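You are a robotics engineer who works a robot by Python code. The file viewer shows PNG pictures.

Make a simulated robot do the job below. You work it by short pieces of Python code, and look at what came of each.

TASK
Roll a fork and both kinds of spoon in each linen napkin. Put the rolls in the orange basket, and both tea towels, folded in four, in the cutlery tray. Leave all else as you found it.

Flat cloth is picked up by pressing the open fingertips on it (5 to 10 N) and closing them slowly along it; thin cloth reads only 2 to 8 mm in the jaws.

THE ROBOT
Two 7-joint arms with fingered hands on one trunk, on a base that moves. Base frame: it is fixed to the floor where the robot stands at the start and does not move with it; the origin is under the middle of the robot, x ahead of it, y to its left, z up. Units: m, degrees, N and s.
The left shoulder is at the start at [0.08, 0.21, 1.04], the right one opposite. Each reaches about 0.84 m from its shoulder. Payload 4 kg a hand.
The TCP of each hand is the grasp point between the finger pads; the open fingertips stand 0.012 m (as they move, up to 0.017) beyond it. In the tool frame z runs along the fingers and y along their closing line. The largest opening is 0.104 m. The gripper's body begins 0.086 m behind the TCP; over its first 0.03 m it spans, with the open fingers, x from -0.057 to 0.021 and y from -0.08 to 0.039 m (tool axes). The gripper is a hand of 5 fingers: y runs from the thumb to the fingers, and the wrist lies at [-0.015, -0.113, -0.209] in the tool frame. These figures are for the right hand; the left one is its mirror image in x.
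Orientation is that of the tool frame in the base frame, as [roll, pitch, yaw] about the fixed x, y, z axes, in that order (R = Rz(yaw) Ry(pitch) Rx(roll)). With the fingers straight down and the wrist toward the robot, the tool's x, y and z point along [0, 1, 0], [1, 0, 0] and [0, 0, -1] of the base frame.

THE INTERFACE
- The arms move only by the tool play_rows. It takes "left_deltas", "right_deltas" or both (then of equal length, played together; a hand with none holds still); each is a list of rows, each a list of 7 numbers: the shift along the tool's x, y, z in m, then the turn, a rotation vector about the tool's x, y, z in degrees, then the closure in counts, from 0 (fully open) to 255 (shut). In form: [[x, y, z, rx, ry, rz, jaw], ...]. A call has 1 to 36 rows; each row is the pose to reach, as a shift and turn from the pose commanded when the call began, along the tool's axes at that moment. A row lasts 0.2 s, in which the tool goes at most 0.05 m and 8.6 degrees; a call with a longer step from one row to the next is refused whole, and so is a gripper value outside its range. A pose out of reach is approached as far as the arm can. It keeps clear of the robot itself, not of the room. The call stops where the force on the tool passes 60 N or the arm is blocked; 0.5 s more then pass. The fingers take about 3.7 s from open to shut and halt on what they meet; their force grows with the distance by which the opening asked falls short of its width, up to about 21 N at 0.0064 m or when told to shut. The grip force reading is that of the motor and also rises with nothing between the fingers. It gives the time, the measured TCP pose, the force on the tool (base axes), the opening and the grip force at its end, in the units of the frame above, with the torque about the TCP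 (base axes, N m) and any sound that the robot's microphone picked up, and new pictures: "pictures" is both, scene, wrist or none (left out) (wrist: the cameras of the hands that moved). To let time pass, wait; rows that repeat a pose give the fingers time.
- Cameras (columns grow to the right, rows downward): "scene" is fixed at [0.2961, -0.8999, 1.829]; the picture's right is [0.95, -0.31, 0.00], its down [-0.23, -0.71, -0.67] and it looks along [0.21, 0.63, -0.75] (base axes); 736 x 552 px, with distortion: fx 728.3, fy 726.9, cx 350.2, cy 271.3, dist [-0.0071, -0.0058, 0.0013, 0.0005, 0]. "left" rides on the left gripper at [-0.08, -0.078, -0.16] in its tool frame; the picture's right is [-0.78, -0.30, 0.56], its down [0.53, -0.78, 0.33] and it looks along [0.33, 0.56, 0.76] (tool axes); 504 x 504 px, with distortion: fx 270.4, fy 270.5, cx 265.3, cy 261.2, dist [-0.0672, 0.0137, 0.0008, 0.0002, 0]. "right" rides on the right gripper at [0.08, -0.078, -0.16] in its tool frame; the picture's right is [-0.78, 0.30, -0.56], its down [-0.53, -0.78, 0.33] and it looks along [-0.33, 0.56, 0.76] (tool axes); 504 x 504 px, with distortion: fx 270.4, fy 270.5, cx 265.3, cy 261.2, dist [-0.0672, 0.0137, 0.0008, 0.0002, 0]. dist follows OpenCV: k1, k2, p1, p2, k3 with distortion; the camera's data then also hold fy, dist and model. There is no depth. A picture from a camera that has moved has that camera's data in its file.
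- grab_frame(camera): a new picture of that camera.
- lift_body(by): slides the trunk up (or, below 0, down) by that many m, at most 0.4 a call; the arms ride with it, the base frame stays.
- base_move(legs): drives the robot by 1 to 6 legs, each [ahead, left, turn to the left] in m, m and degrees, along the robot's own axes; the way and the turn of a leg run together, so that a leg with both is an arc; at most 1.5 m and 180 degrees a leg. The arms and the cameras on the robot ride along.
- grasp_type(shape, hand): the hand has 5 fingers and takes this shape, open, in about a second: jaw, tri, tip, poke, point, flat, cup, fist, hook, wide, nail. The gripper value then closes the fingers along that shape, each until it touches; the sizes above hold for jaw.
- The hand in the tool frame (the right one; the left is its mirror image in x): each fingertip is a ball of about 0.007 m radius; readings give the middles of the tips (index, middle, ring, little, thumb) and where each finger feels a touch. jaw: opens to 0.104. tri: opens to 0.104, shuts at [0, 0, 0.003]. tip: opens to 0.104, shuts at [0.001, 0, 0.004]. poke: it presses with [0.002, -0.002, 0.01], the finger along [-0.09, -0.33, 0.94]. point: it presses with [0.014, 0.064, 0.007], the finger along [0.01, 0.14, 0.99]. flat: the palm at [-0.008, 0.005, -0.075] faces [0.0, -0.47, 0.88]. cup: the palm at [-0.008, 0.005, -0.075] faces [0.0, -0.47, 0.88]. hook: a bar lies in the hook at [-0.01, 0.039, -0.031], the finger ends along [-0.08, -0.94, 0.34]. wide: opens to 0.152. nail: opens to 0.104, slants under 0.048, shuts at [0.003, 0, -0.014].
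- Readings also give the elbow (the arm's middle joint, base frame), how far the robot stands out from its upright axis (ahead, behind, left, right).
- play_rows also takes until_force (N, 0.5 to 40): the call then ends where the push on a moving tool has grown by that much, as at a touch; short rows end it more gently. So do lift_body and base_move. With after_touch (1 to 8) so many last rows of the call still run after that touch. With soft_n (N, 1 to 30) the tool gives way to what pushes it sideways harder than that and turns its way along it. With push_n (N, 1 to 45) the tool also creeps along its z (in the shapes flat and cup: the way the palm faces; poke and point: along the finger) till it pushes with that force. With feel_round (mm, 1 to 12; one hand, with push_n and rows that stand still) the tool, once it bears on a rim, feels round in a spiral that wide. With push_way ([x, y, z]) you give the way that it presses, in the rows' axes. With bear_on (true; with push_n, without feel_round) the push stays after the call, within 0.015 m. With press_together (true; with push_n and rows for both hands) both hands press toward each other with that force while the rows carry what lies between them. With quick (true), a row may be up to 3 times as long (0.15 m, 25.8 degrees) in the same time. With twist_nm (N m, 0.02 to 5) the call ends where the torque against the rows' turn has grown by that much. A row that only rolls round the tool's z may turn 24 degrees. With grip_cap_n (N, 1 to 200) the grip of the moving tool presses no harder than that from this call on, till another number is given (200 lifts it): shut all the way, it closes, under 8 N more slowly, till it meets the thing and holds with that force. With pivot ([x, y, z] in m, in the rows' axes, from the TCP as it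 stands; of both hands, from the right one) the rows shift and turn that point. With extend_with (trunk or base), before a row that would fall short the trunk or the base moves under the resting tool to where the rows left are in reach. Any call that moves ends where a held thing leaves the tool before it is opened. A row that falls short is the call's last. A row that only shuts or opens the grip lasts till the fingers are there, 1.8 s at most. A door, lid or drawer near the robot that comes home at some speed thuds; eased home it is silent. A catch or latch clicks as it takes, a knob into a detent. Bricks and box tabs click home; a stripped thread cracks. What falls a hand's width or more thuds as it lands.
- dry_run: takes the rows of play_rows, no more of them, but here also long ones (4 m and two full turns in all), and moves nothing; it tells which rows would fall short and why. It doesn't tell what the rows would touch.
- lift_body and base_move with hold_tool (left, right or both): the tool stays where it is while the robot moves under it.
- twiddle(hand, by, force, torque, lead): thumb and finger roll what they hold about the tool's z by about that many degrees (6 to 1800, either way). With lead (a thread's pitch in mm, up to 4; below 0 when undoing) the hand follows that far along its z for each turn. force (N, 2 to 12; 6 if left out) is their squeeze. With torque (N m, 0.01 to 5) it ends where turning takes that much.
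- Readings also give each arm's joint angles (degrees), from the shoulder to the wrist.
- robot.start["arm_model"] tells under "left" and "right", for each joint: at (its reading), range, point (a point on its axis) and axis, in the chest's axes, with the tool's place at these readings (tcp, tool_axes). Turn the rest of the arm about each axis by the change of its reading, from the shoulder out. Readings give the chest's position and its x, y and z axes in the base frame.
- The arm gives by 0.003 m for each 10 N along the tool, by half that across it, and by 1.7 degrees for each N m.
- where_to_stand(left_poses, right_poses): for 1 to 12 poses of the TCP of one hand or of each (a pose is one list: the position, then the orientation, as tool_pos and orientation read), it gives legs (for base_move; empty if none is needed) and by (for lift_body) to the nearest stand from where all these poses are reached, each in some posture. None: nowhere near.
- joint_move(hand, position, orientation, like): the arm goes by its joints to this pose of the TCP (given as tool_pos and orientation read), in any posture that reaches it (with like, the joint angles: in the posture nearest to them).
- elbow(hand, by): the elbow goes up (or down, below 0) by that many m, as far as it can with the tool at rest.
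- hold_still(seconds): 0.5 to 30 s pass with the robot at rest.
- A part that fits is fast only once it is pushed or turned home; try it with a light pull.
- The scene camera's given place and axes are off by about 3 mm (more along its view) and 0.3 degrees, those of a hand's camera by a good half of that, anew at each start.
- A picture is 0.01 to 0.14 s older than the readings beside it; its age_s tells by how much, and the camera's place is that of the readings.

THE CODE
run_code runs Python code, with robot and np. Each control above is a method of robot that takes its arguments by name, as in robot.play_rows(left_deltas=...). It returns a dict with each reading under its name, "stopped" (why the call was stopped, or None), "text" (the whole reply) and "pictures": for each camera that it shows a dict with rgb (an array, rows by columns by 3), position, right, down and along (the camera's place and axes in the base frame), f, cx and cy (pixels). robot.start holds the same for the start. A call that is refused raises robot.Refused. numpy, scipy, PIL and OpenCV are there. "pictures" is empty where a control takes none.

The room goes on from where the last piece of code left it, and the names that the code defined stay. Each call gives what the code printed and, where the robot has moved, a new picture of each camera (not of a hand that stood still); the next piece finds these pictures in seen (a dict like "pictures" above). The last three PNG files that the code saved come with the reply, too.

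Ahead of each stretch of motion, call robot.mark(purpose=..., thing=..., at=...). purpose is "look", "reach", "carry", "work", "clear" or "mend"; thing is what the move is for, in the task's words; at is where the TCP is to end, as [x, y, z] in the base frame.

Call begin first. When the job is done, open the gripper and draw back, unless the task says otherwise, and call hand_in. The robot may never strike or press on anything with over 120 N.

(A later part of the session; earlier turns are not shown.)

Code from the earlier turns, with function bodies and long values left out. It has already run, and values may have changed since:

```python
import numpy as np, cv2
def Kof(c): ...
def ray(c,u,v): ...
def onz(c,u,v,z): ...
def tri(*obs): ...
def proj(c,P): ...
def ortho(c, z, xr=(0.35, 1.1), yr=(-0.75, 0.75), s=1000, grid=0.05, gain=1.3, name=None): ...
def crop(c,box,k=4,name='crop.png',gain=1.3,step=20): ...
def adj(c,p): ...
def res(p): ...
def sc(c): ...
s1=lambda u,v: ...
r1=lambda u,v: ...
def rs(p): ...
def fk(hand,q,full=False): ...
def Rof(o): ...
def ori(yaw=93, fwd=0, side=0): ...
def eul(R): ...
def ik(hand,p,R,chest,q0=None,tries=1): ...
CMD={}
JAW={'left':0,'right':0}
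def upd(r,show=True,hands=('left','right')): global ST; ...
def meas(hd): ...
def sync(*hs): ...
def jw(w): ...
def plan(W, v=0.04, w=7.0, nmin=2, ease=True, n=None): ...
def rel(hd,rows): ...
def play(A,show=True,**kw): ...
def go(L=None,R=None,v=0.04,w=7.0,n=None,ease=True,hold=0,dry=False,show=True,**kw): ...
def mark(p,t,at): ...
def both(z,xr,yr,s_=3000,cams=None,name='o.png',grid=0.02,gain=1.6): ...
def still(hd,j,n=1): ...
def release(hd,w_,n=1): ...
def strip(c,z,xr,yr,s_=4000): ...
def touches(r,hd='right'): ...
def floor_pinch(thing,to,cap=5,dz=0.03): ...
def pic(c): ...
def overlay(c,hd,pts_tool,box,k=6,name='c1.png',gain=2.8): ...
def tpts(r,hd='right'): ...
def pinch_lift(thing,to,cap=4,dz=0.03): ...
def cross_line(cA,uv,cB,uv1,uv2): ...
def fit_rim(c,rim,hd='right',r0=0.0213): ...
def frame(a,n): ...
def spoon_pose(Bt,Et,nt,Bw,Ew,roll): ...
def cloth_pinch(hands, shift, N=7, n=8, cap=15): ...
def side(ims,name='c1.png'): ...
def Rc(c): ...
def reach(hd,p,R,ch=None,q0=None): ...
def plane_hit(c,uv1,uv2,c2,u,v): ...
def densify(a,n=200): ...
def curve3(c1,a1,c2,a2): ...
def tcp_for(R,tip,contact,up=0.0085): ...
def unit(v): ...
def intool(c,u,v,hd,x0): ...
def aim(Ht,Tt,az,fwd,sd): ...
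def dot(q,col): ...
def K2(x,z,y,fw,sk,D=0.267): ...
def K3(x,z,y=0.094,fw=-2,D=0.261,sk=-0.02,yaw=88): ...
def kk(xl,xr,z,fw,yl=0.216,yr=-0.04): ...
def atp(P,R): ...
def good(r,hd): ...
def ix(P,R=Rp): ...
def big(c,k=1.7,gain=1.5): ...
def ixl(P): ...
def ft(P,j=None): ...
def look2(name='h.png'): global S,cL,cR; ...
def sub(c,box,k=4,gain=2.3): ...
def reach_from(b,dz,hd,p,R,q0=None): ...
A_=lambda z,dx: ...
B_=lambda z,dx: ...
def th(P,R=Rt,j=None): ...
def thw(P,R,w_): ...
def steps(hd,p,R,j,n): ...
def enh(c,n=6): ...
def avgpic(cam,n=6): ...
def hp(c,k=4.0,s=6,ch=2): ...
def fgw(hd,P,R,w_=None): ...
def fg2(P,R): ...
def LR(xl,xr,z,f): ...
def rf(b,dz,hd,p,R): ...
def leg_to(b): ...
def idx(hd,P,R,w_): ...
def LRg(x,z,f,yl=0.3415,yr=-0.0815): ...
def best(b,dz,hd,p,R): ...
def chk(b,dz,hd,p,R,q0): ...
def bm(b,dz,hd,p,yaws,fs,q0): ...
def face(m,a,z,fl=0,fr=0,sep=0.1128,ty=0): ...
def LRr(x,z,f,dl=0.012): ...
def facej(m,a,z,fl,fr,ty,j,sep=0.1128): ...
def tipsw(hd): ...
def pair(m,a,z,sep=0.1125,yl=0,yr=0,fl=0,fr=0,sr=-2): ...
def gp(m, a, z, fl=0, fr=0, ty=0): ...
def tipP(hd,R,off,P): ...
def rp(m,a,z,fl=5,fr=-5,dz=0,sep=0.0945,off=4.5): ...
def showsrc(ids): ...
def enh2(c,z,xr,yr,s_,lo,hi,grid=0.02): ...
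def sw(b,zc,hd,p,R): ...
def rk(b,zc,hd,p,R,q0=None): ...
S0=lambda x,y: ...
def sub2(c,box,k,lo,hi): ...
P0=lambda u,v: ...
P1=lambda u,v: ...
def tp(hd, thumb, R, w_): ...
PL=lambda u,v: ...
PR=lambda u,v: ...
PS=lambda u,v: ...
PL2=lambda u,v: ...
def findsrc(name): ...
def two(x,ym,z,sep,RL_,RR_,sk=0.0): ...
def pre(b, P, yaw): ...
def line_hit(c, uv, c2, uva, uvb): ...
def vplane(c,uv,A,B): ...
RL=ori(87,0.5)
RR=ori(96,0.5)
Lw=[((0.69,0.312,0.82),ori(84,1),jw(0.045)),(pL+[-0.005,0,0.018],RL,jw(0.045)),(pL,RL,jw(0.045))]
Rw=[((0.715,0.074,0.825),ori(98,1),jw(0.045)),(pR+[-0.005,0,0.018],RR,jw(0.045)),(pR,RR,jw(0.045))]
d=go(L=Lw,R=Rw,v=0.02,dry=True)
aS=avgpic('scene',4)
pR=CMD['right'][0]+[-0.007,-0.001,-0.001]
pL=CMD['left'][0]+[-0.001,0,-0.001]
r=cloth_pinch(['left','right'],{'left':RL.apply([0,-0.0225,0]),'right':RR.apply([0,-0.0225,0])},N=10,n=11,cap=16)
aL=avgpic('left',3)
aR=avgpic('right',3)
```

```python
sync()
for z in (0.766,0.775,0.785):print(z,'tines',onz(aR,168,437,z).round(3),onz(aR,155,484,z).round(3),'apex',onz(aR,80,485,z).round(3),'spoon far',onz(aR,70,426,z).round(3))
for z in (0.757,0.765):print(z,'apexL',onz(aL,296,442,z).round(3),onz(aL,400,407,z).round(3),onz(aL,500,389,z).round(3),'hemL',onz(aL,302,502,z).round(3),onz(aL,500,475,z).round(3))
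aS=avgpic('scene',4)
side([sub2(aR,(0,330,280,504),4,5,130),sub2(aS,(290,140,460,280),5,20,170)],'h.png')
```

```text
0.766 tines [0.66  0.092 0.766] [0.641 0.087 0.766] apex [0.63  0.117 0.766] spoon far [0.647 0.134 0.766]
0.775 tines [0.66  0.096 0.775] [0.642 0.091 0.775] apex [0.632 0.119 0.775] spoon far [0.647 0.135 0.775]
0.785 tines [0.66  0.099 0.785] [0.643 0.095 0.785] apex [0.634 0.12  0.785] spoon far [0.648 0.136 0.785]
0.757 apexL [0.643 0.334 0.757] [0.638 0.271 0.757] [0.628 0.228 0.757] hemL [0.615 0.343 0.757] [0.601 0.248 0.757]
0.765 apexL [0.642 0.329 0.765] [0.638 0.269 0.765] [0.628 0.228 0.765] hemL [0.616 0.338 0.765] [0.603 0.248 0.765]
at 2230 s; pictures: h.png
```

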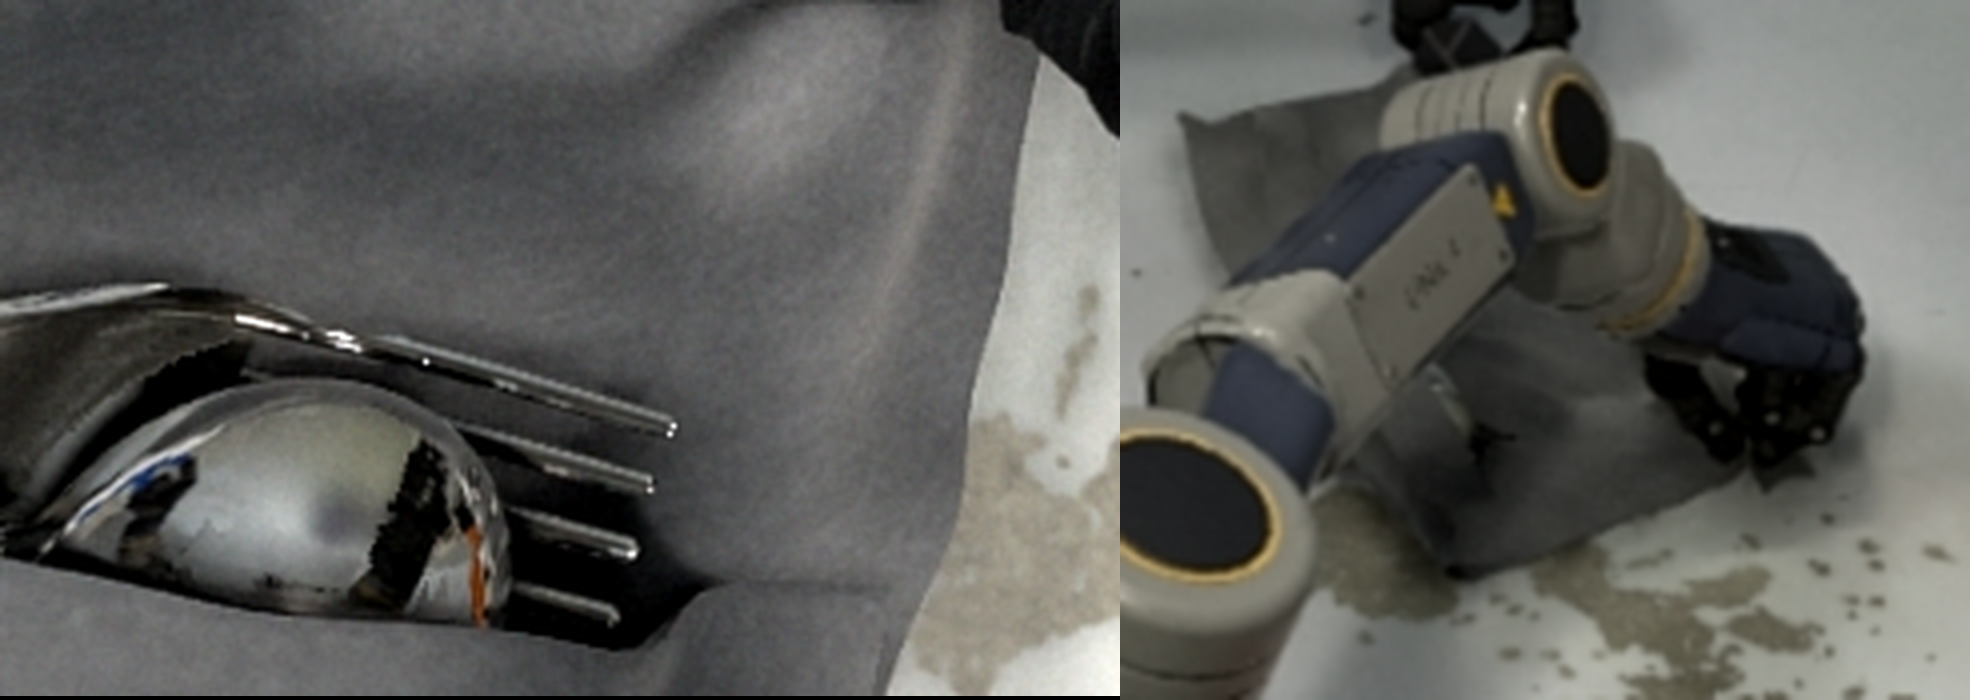

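```python
mark('work','linen napkin',[0.652,0.071,0.846])
RL=ori(86,2);RR=ori(96,2)
r=go(L=[((0.718,0.3165,0.785),RL,255),((0.699,0.3165,0.815),RL,255),((0.664,0.3165,0.834),RL,255),((0.635,0.3165,0.836),RL,255)],R=[((0.748,0.073,0.788),RR,255),((0.724,0.072,0.823),RR,255),((0.685,0.071,0.843),RR,255),((0.654,0.070,0.846),RR,255)],v=0.011);sync()
print(good(r,'left'),good(r,'right'))
aL=avgpic('left',3);aR=avgpic('right',3);aS=avgpic('scene',4)
side([big(aL,1.8,1.4),big(aR,1.8,1.4)],'h.png')
side([sub2(aS,(280,130,450,290),6,20,170)],'a.png')
```

```text
t 2233.3 stopped: None
  left [0.6346, 0.3171, 0.8314] [178.7, -0.3, 85.8] F [-1.6, -0.5, -0.3] w 0.0077 gf 16.4 q [53.3, 44.7, -65.0, 97.1, 31.2, -76.0, 18.1] el [0.271, 0.46, 0.911]
  right [0.6531, 0.0698, 0.8398] [179.2, 0.3, 96.1] F [0.3, 0.3, -1.5] w 0.0053 gf 16.0 q [17.2, 74.4, -89.4, 83.6, 39.9, -71.6, 66.5] el [0.434, -0.24, 1.049]
  > left joints allow a turn about the tool's z of: [170.0, -70.0]
  > right joints allow a turn about the tool's z of: [110.0, -130.0]
  > stops so far: 1, the hardest at 63 N
(0.0146, 0.0146) (0.0149, 0.0174)
at 2233 s; pictures: scene, right, left, h.png, a.png
```

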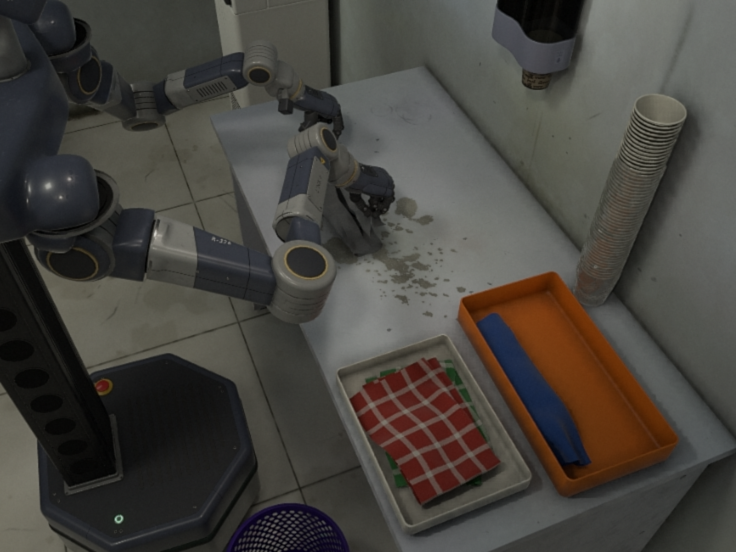

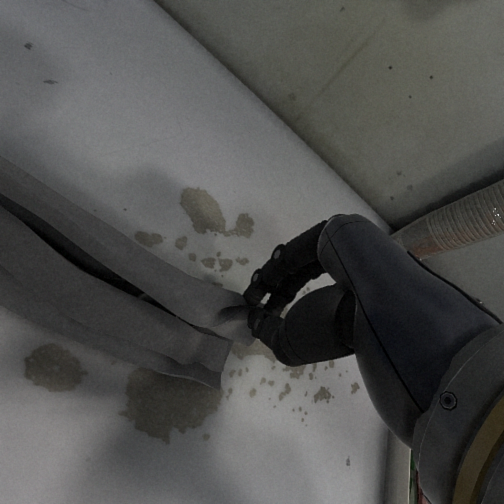

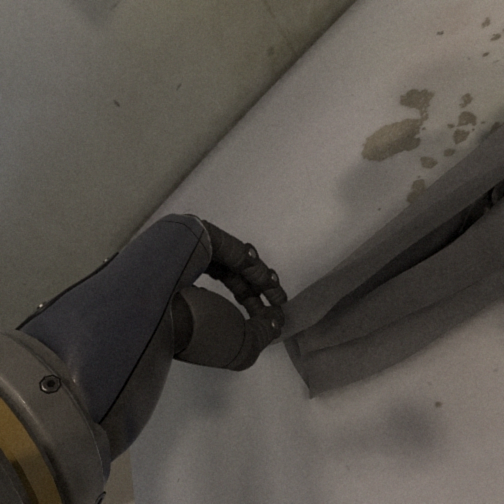

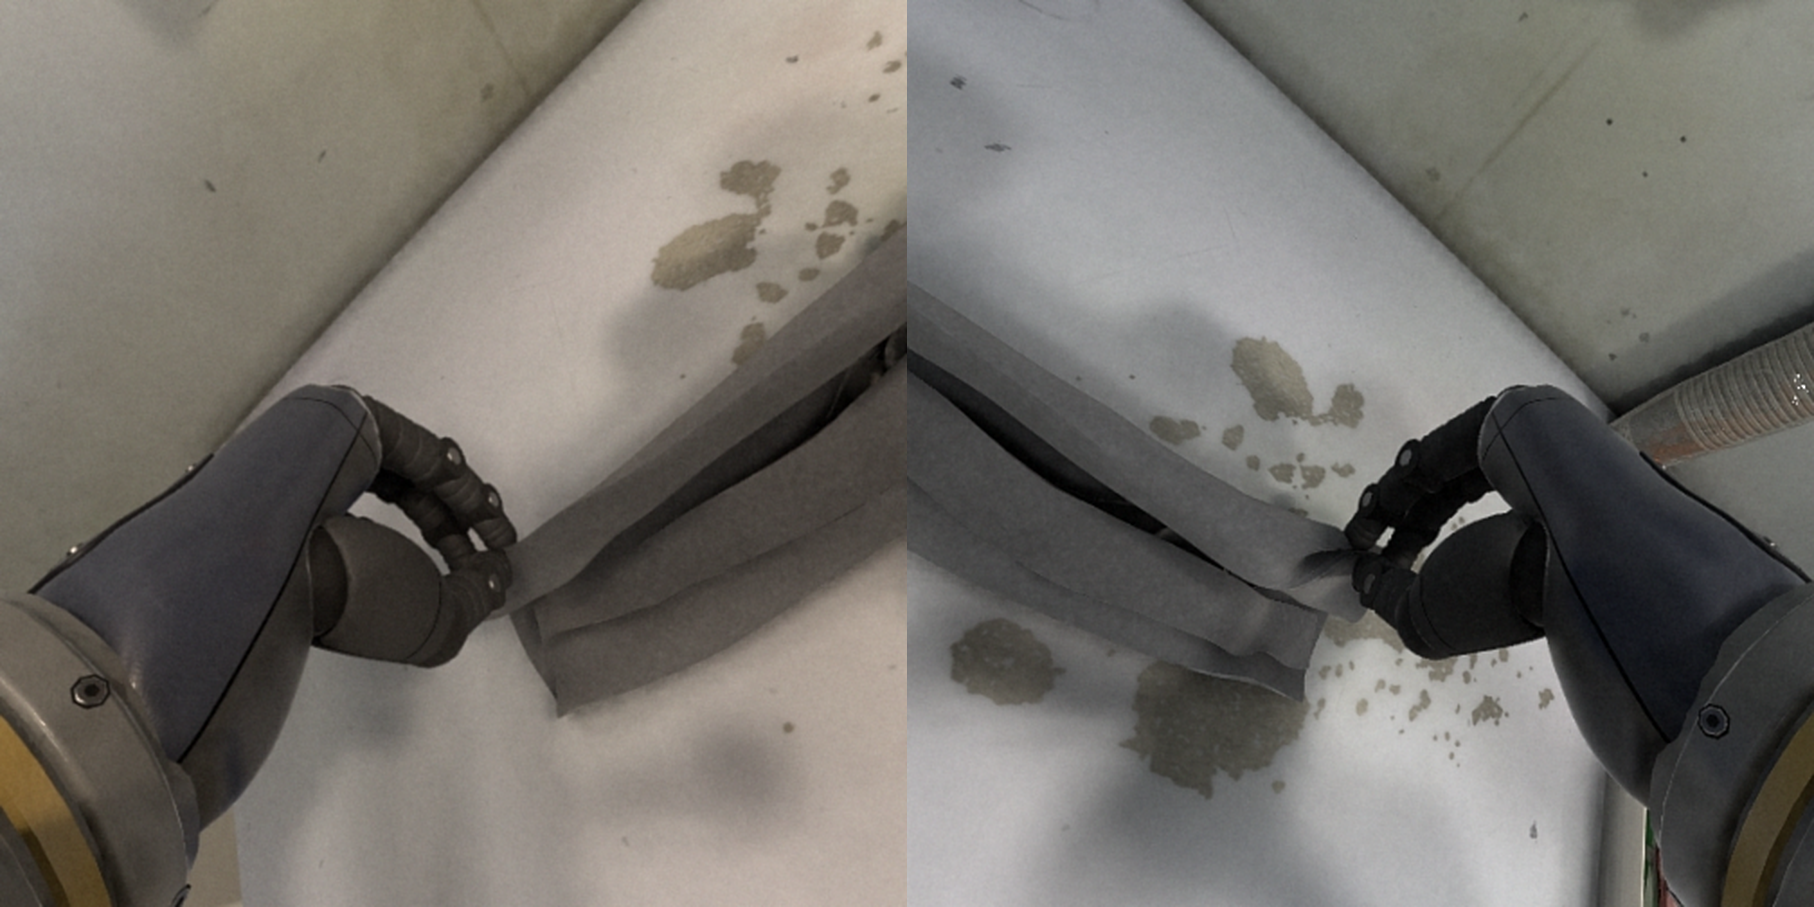

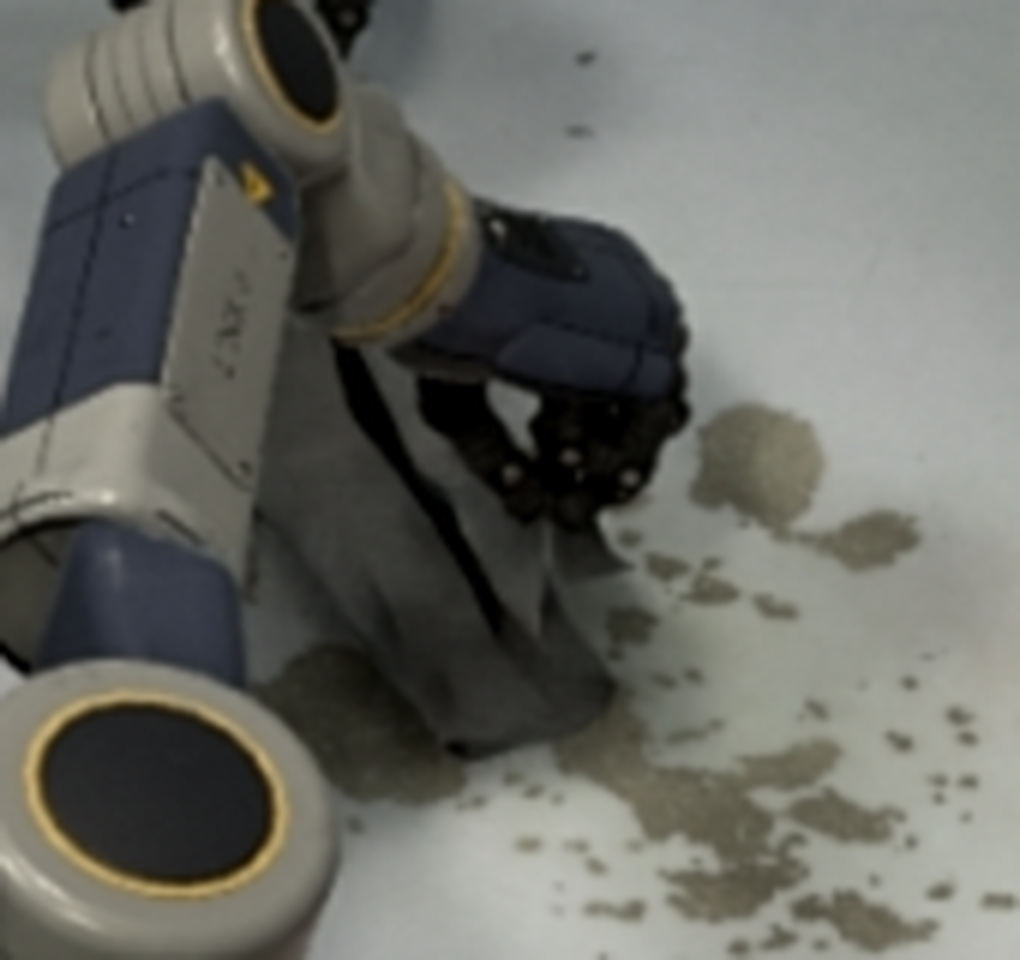

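```python
mark('work','linen napkin',[0.635,0.069,0.868])
r=go(L=[((0.630,0.3175,0.852),RL,255),((0.618,0.3175,0.861),RL,255)],R=[((0.649,0.069,0.860),RR,255),((0.637,0.0685,0.869),RR,255)],v=0.008);sync()
print(good(r,'left'),good(r,'right'))
aL=avgpic('left',3);aR=avgpic('right',3);aS=avgpic('scene',4)
side([big(aL,1.8,1.4),big(aR,1.8,1.4)],'h.png')
side([sub2(aS,(280,130,450,290),6,20,170)],'a.png')
```

```text
t 2235.1 stopped: None
  left [0.6181, 0.3178, 0.8611] [177.9, 0.0, 85.9] F [-0.2, 0.0, 0.0] w 0.0077 gf 15.6 q [54.8, 45.6, -63.2, 102.8, 32.8, -80.9, 18.9] el [0.268, 0.465, 0.914]
  right [0.637, 0.0686, 0.8694] [177.9, -0.2, 96.0] F [-1.0, 2.5, -1.2] w 0.0053 gf 15.7 q [18.9, 76.0, -87.2, 89.8, 40.1, -76.1, 68.0] el [0.432, -0.249, 1.057]
  > left joints allow a turn about the tool's z of: [180.0, -150.0]
  > right joints allow a turn about the tool's z of: [120.0, -150.0]
  > stops so far: 1, the hardest at 63 N
(0.0146, 0.0146) (0.0149, 0.0174)
at 2235 s; pictures: scene, right, left, h.png, a.png
```

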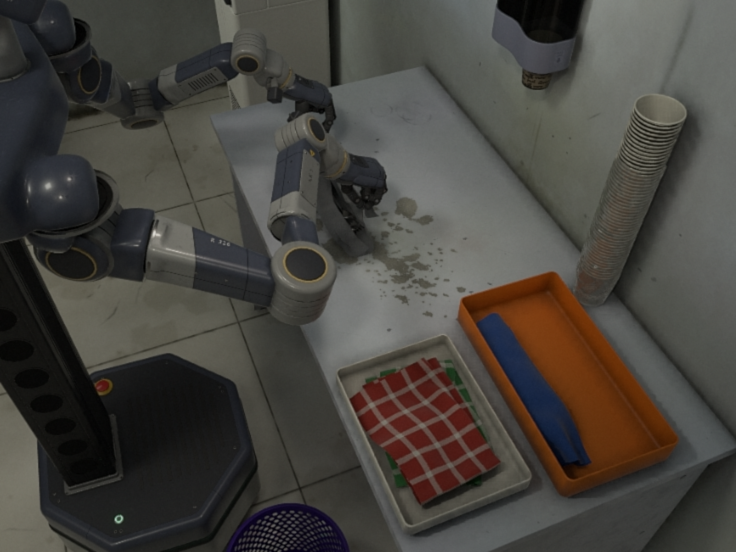

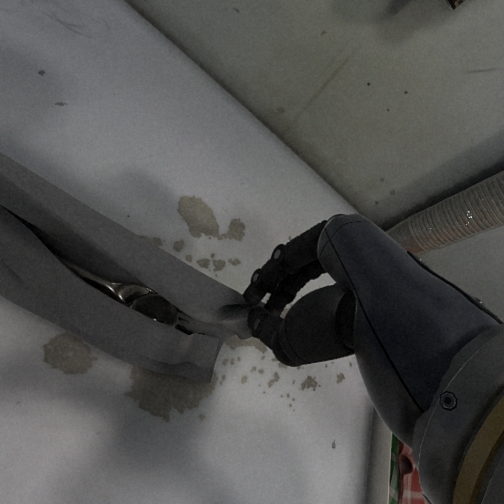

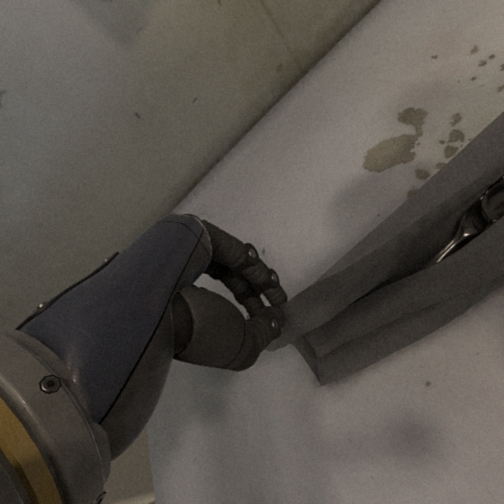

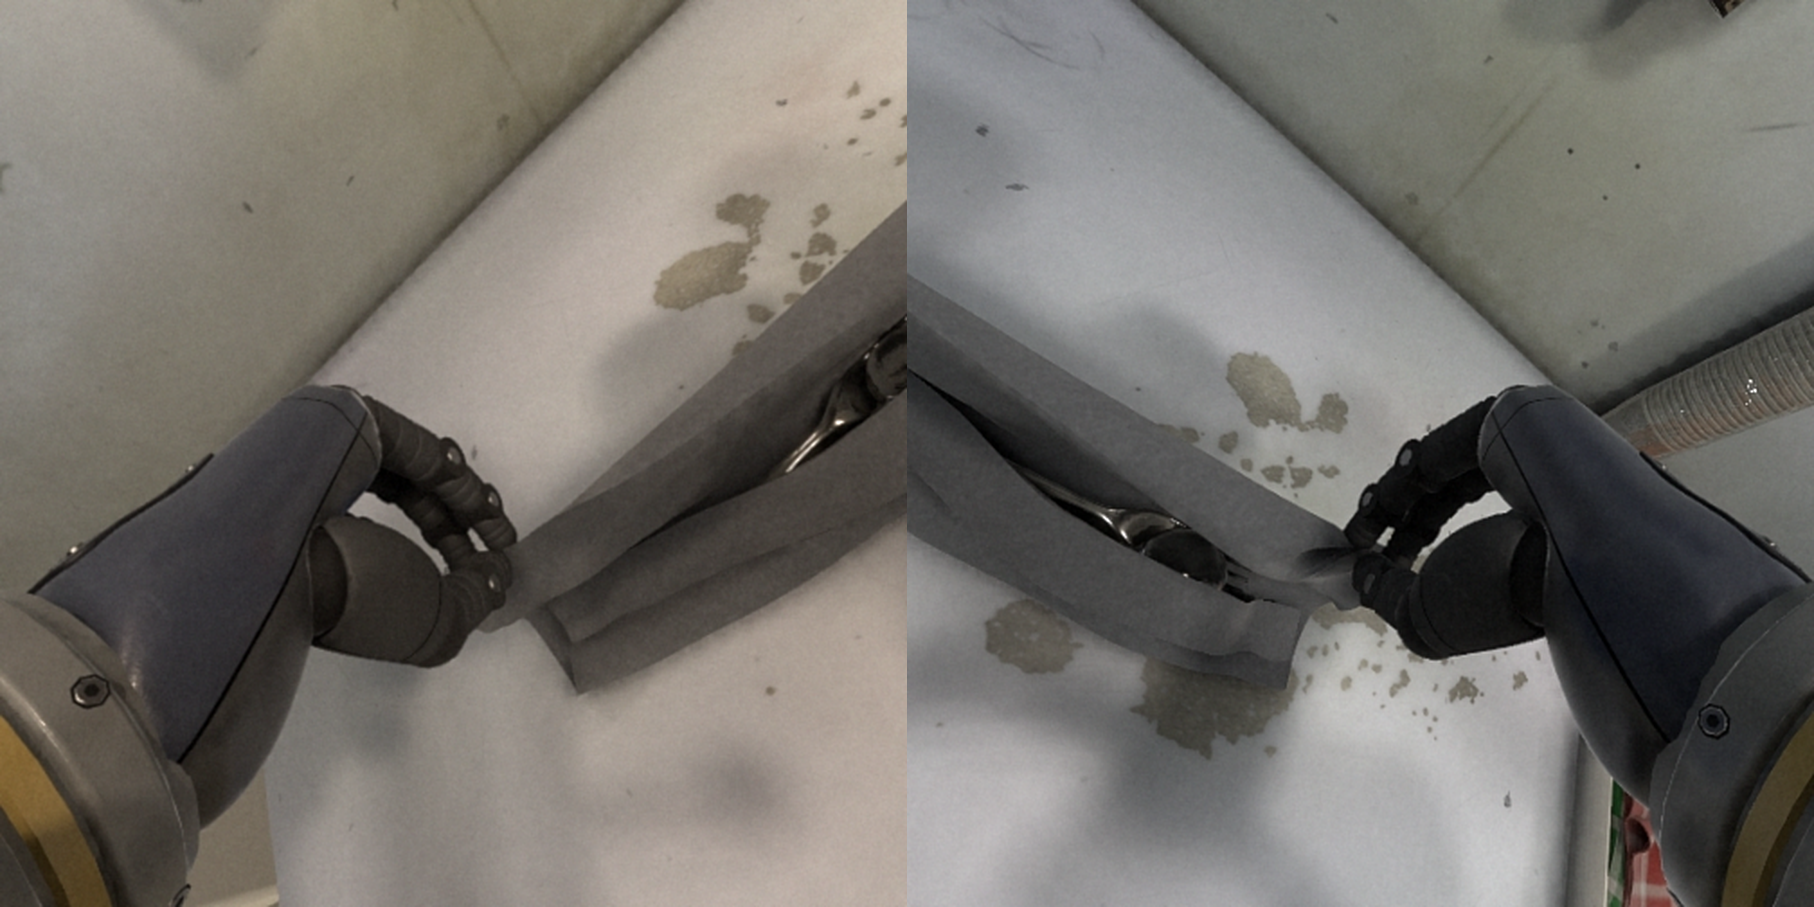

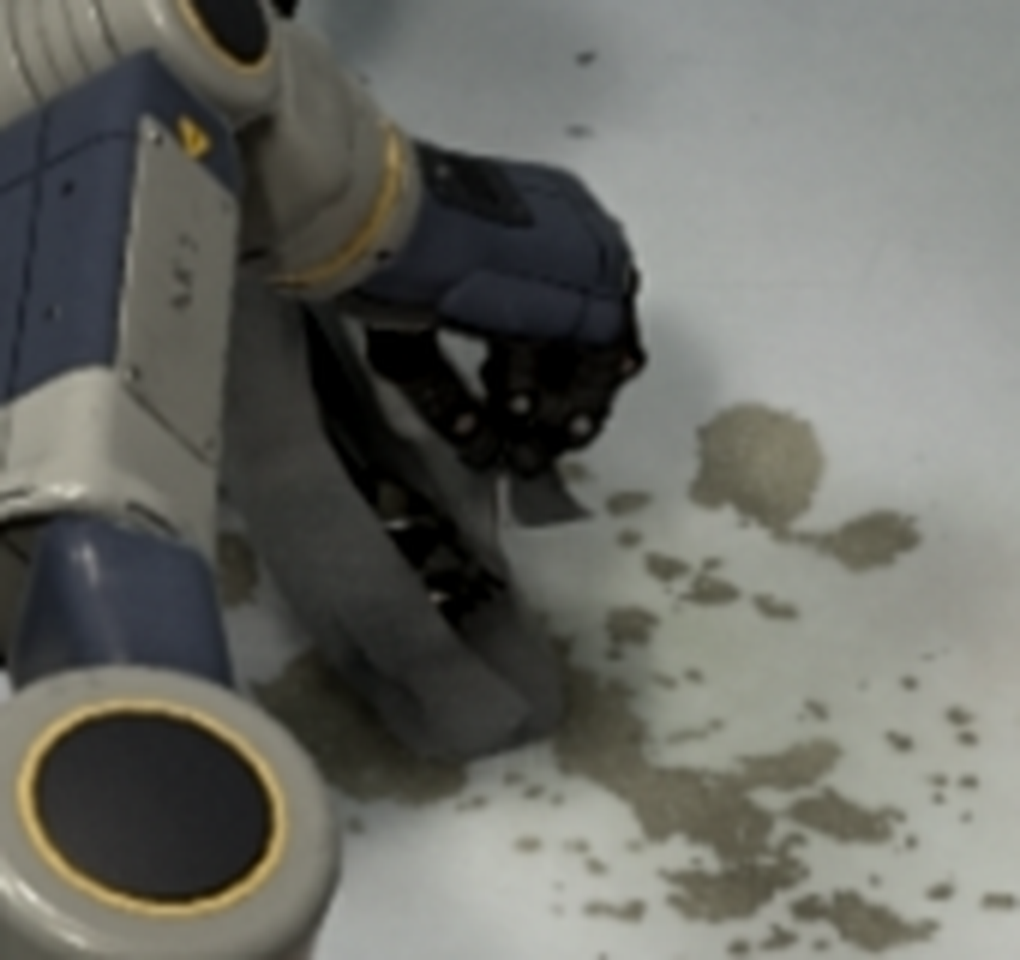

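```python
a=enh2(aR,0.768,(0.54,0.72),(0.02,0.37),2600,10,130);b=enh2(aL,0.765,(0.54,0.72),(0.02,0.37),2600,10,140)
side([a,b],'a.png')
side([sub2(aR,(40,230,270,400),5,5,110),sub2(aL,(400,140,504,290),6,5,120)],'h.png')
print(tri((aR,119,287),(aL,465,233)))
```

```text
(array([0.6337, 0.1604, 0.747 ]), [0.0009, 0.0009])
at 2235 s; pictures: a.png, h.png
```

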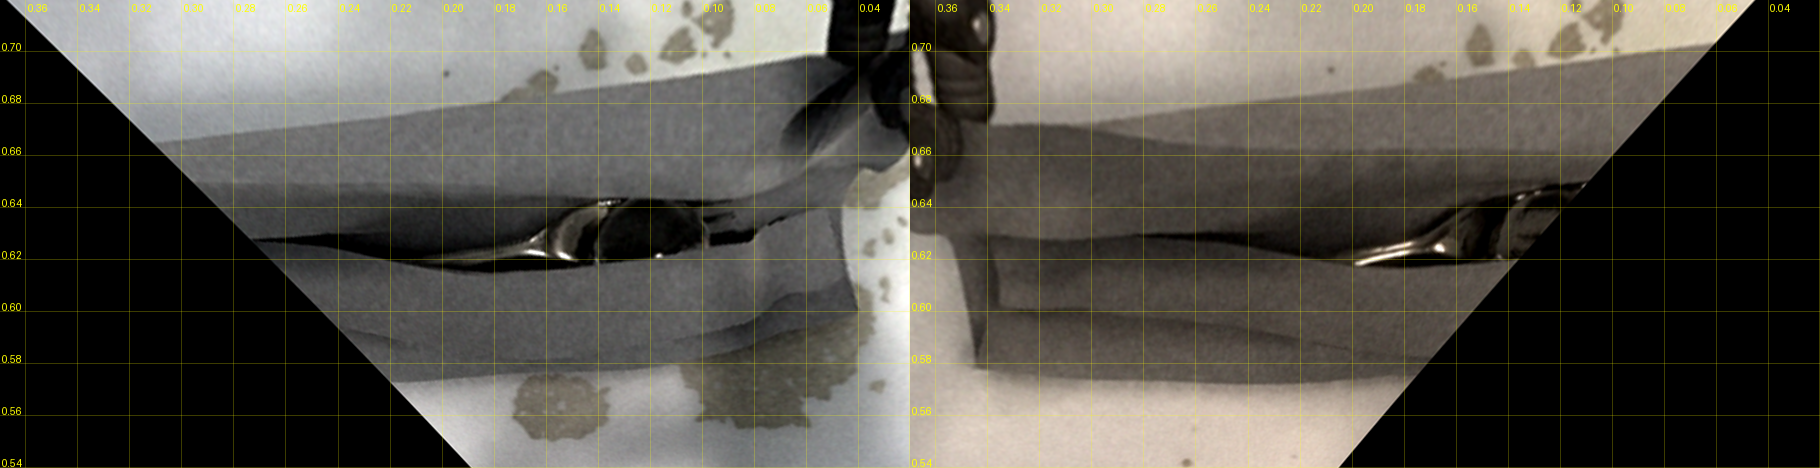

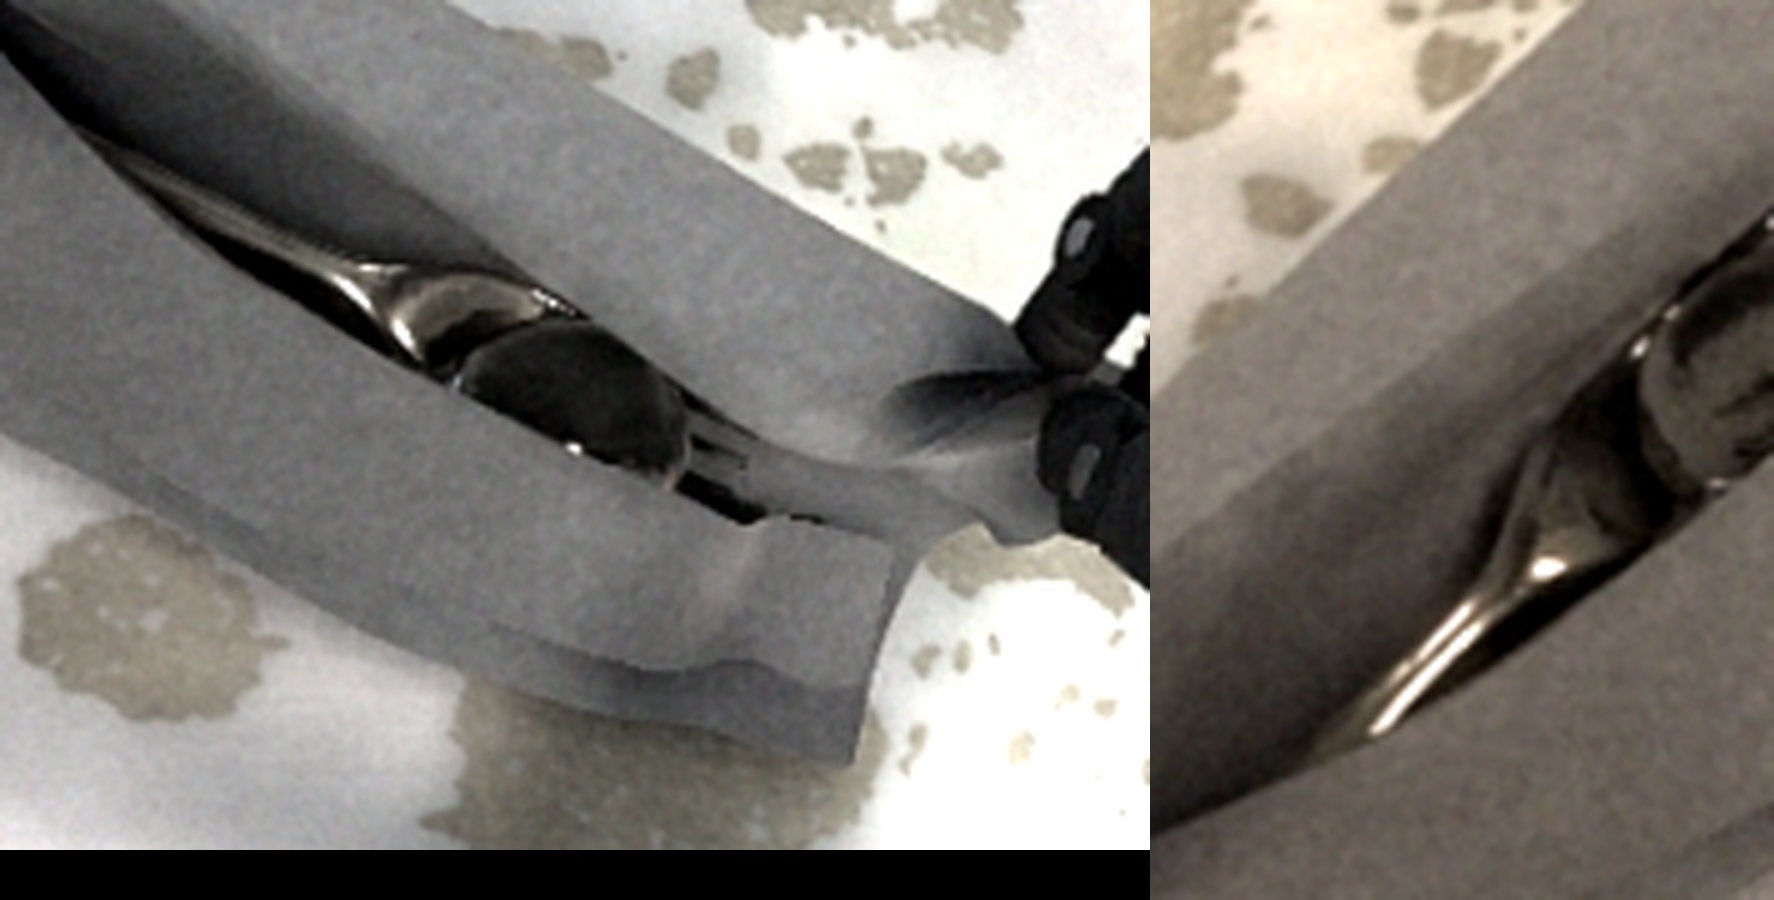

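```python
mark('mend','linen napkin',[0.757,0.072,0.766])
r=go(L=[((0.655,0.3172,0.856),RL,255),((0.697,0.317,0.836),RL,255),((0.725,0.3165,0.803),RL,255),((0.733,0.3165,0.786),RL,255),((0.728,0.3165,0.772),RL,255)],R=[((0.678,0.069,0.864),RR,255),((0.724,0.070,0.845),RR,255),((0.757,0.071,0.810),RR,255),((0.767,0.072,0.787),RR,255),((0.757,0.072,0.767),RR,255)],v=0.012);sync()
print(good(r,'left'),good(r,'right'))
pR,_=CMD['right']
r=play({'right':[(pR+[0.003*i,0,0.0005*i],RR,jw(0.009*i)) for i in range(1,5)]},show=False)
pR,_=CMD['right']
r=go(R=[(pR+[0,0,0.03],RR,jw(0.036)),((0.70,0.08,0.835),ori(99,1),jw(0.02)),((0.60,0.105,0.83),ori(102,0),jw(0.008))],v=0.02)
aL=avgpic('left',3);aR=avgpic('right',4);aS=avgpic('scene',4)
side([big(aL,1.8,1.4),big(aR,1.8,1.4)],'h.png')
side([sub2(aS,(280,130,470,290),6,20,170)],'a.png')
```

```text
t 2239.2 stopped: None
  left [0.7287, 0.3165, 0.7717] [178.0, 0.1, 86.3] F [-0.3, 0.6, 0.5] w 0.0077 gf 16.7 q [38.4, 49.4, -60.6, 69.0, 32.4, -58.4, 15.0] el [0.3261, 0.436, 0.929]
  right [0.7577, 0.0712, 0.7671] [177.7, 0.1, 96.0] F [-1.5, 0.9, -0.9] w 0.0051 gf 16.1 q [5.3, 69.9, -88.2, 49.4, 41.7, -50.6, 54.0] el [0.442, -0.181, 1.028]
  > left joints allow a turn about the tool's z of: [80.0, -110.0]
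  > right joints allow a turn about the tool's z of: [50.0, -70.0]
  > stops so far: 1, the hardest at 63 N
(0.0146, 0.0146) (0.0141, 0.0144)
t 2243.5 stopped: None
  right [0.5992, 0.1055, 0.8303] [179.9, -0.2, 101.7] F [-0.2, 0.9, -0.8] w 0.0081 gf 0.1 q [15.2, 72.1, -91.1, 90.9, 37.5, -74.0, 69.7] el [0.434, -0.23, 1.038]
  > right joints allow a turn about the tool's z of: [130.0, -150.0]
  > stops so far: 1, the hardest at 63 N
at 2243 s; pictures: scene, right, left, h.png, a.png
```

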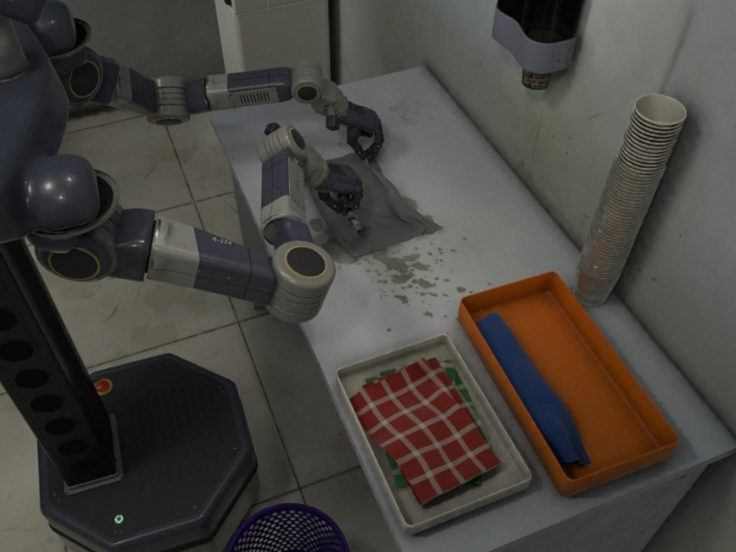

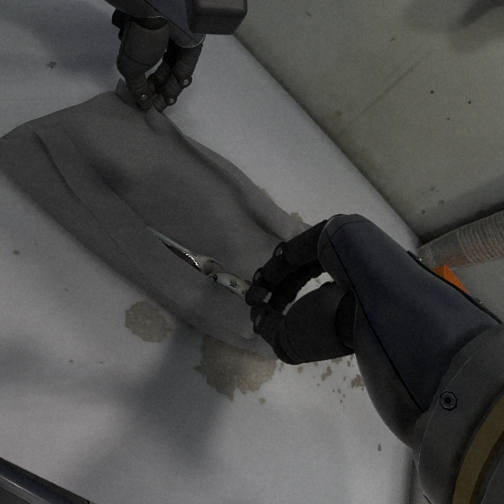

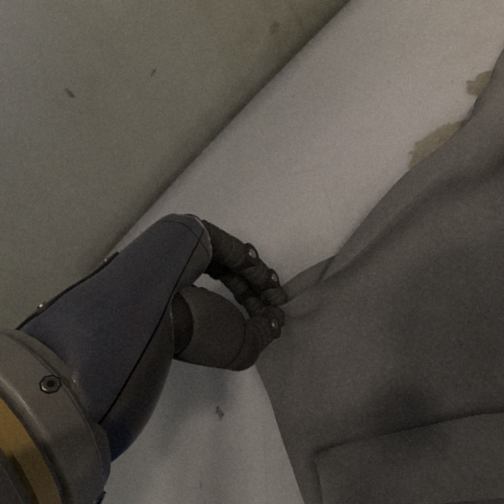

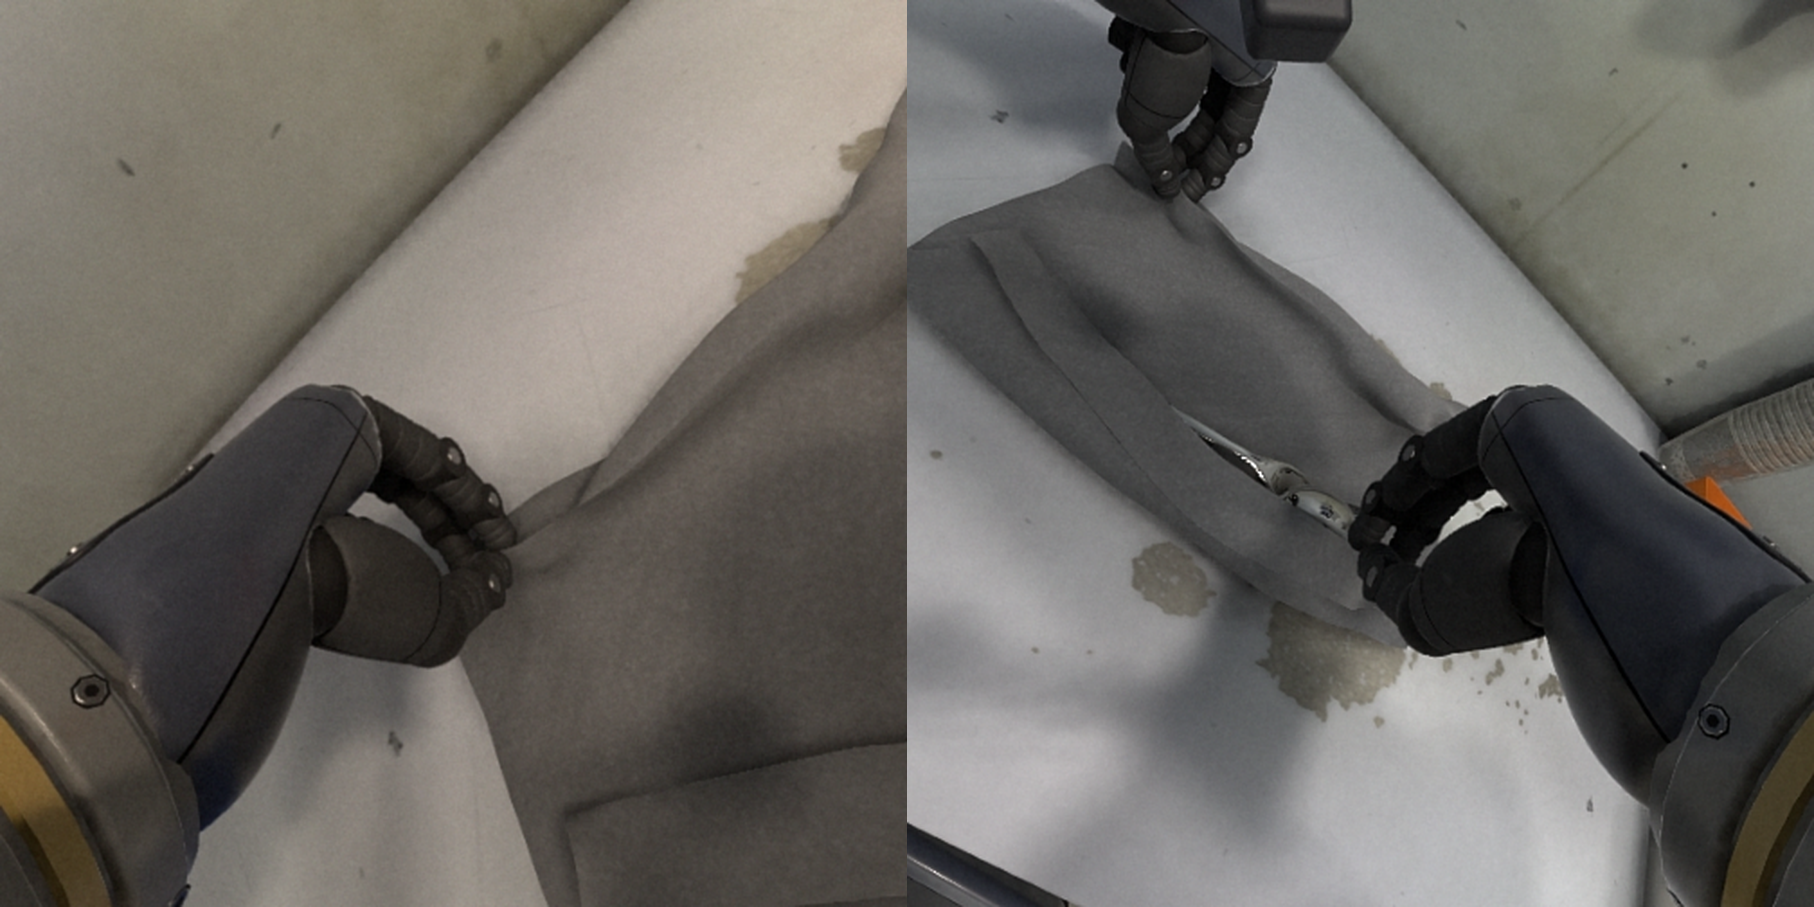

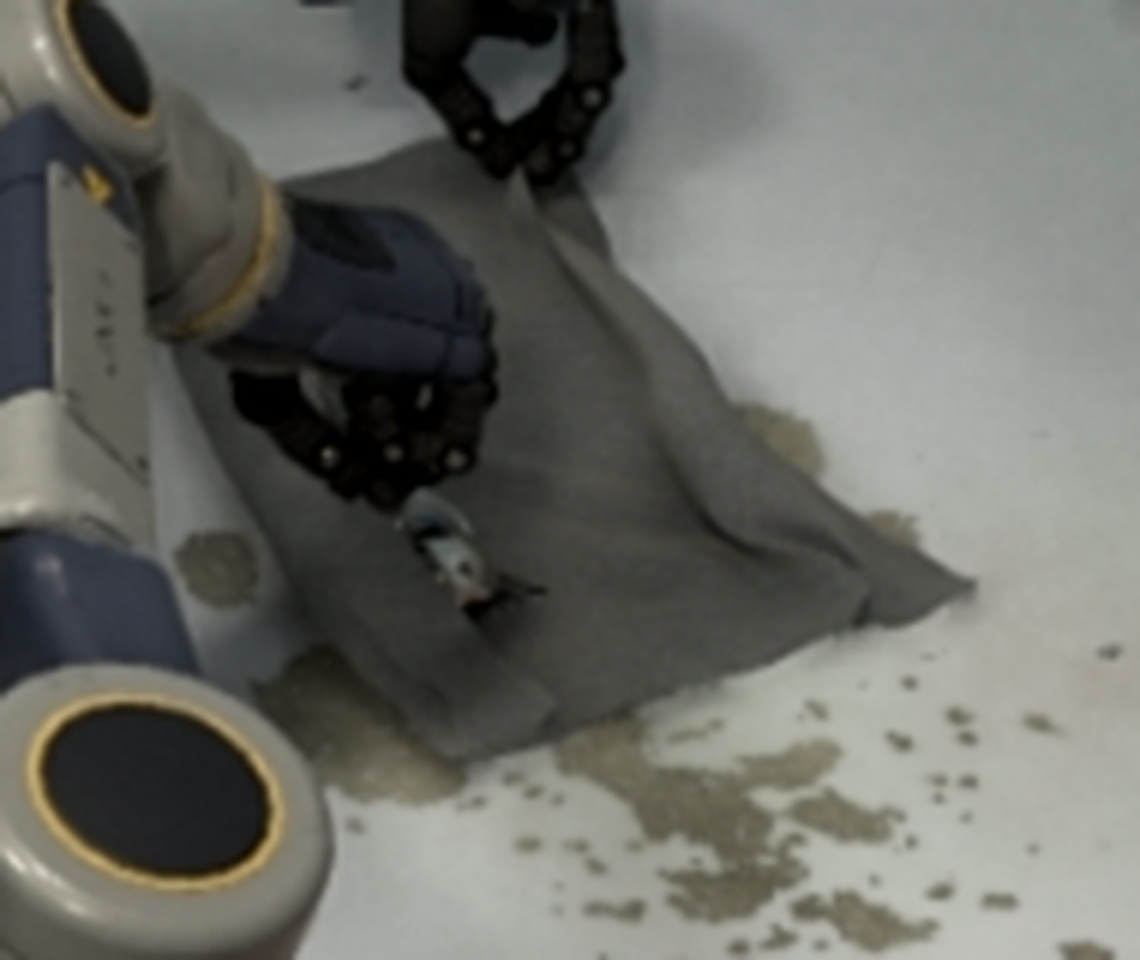

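```python
aR=avgpic('right',8);aS=avgpic('scene',10)
side([sub2(aR,(60,170,290,380),5,35,110),sub2(aS,(310,180,390,270),10,35,110)],'h.png')
a=enh2(aR,0.765,(0.54,0.70),(0.02,0.37),2600,30,115);b=enh2(aS,0.765,(0.54,0.70),(0.02,0.37),2600,30,115)
side([a,b],'a.png')
```

```text
at 2243 s; pictures: h.png, a.png
```

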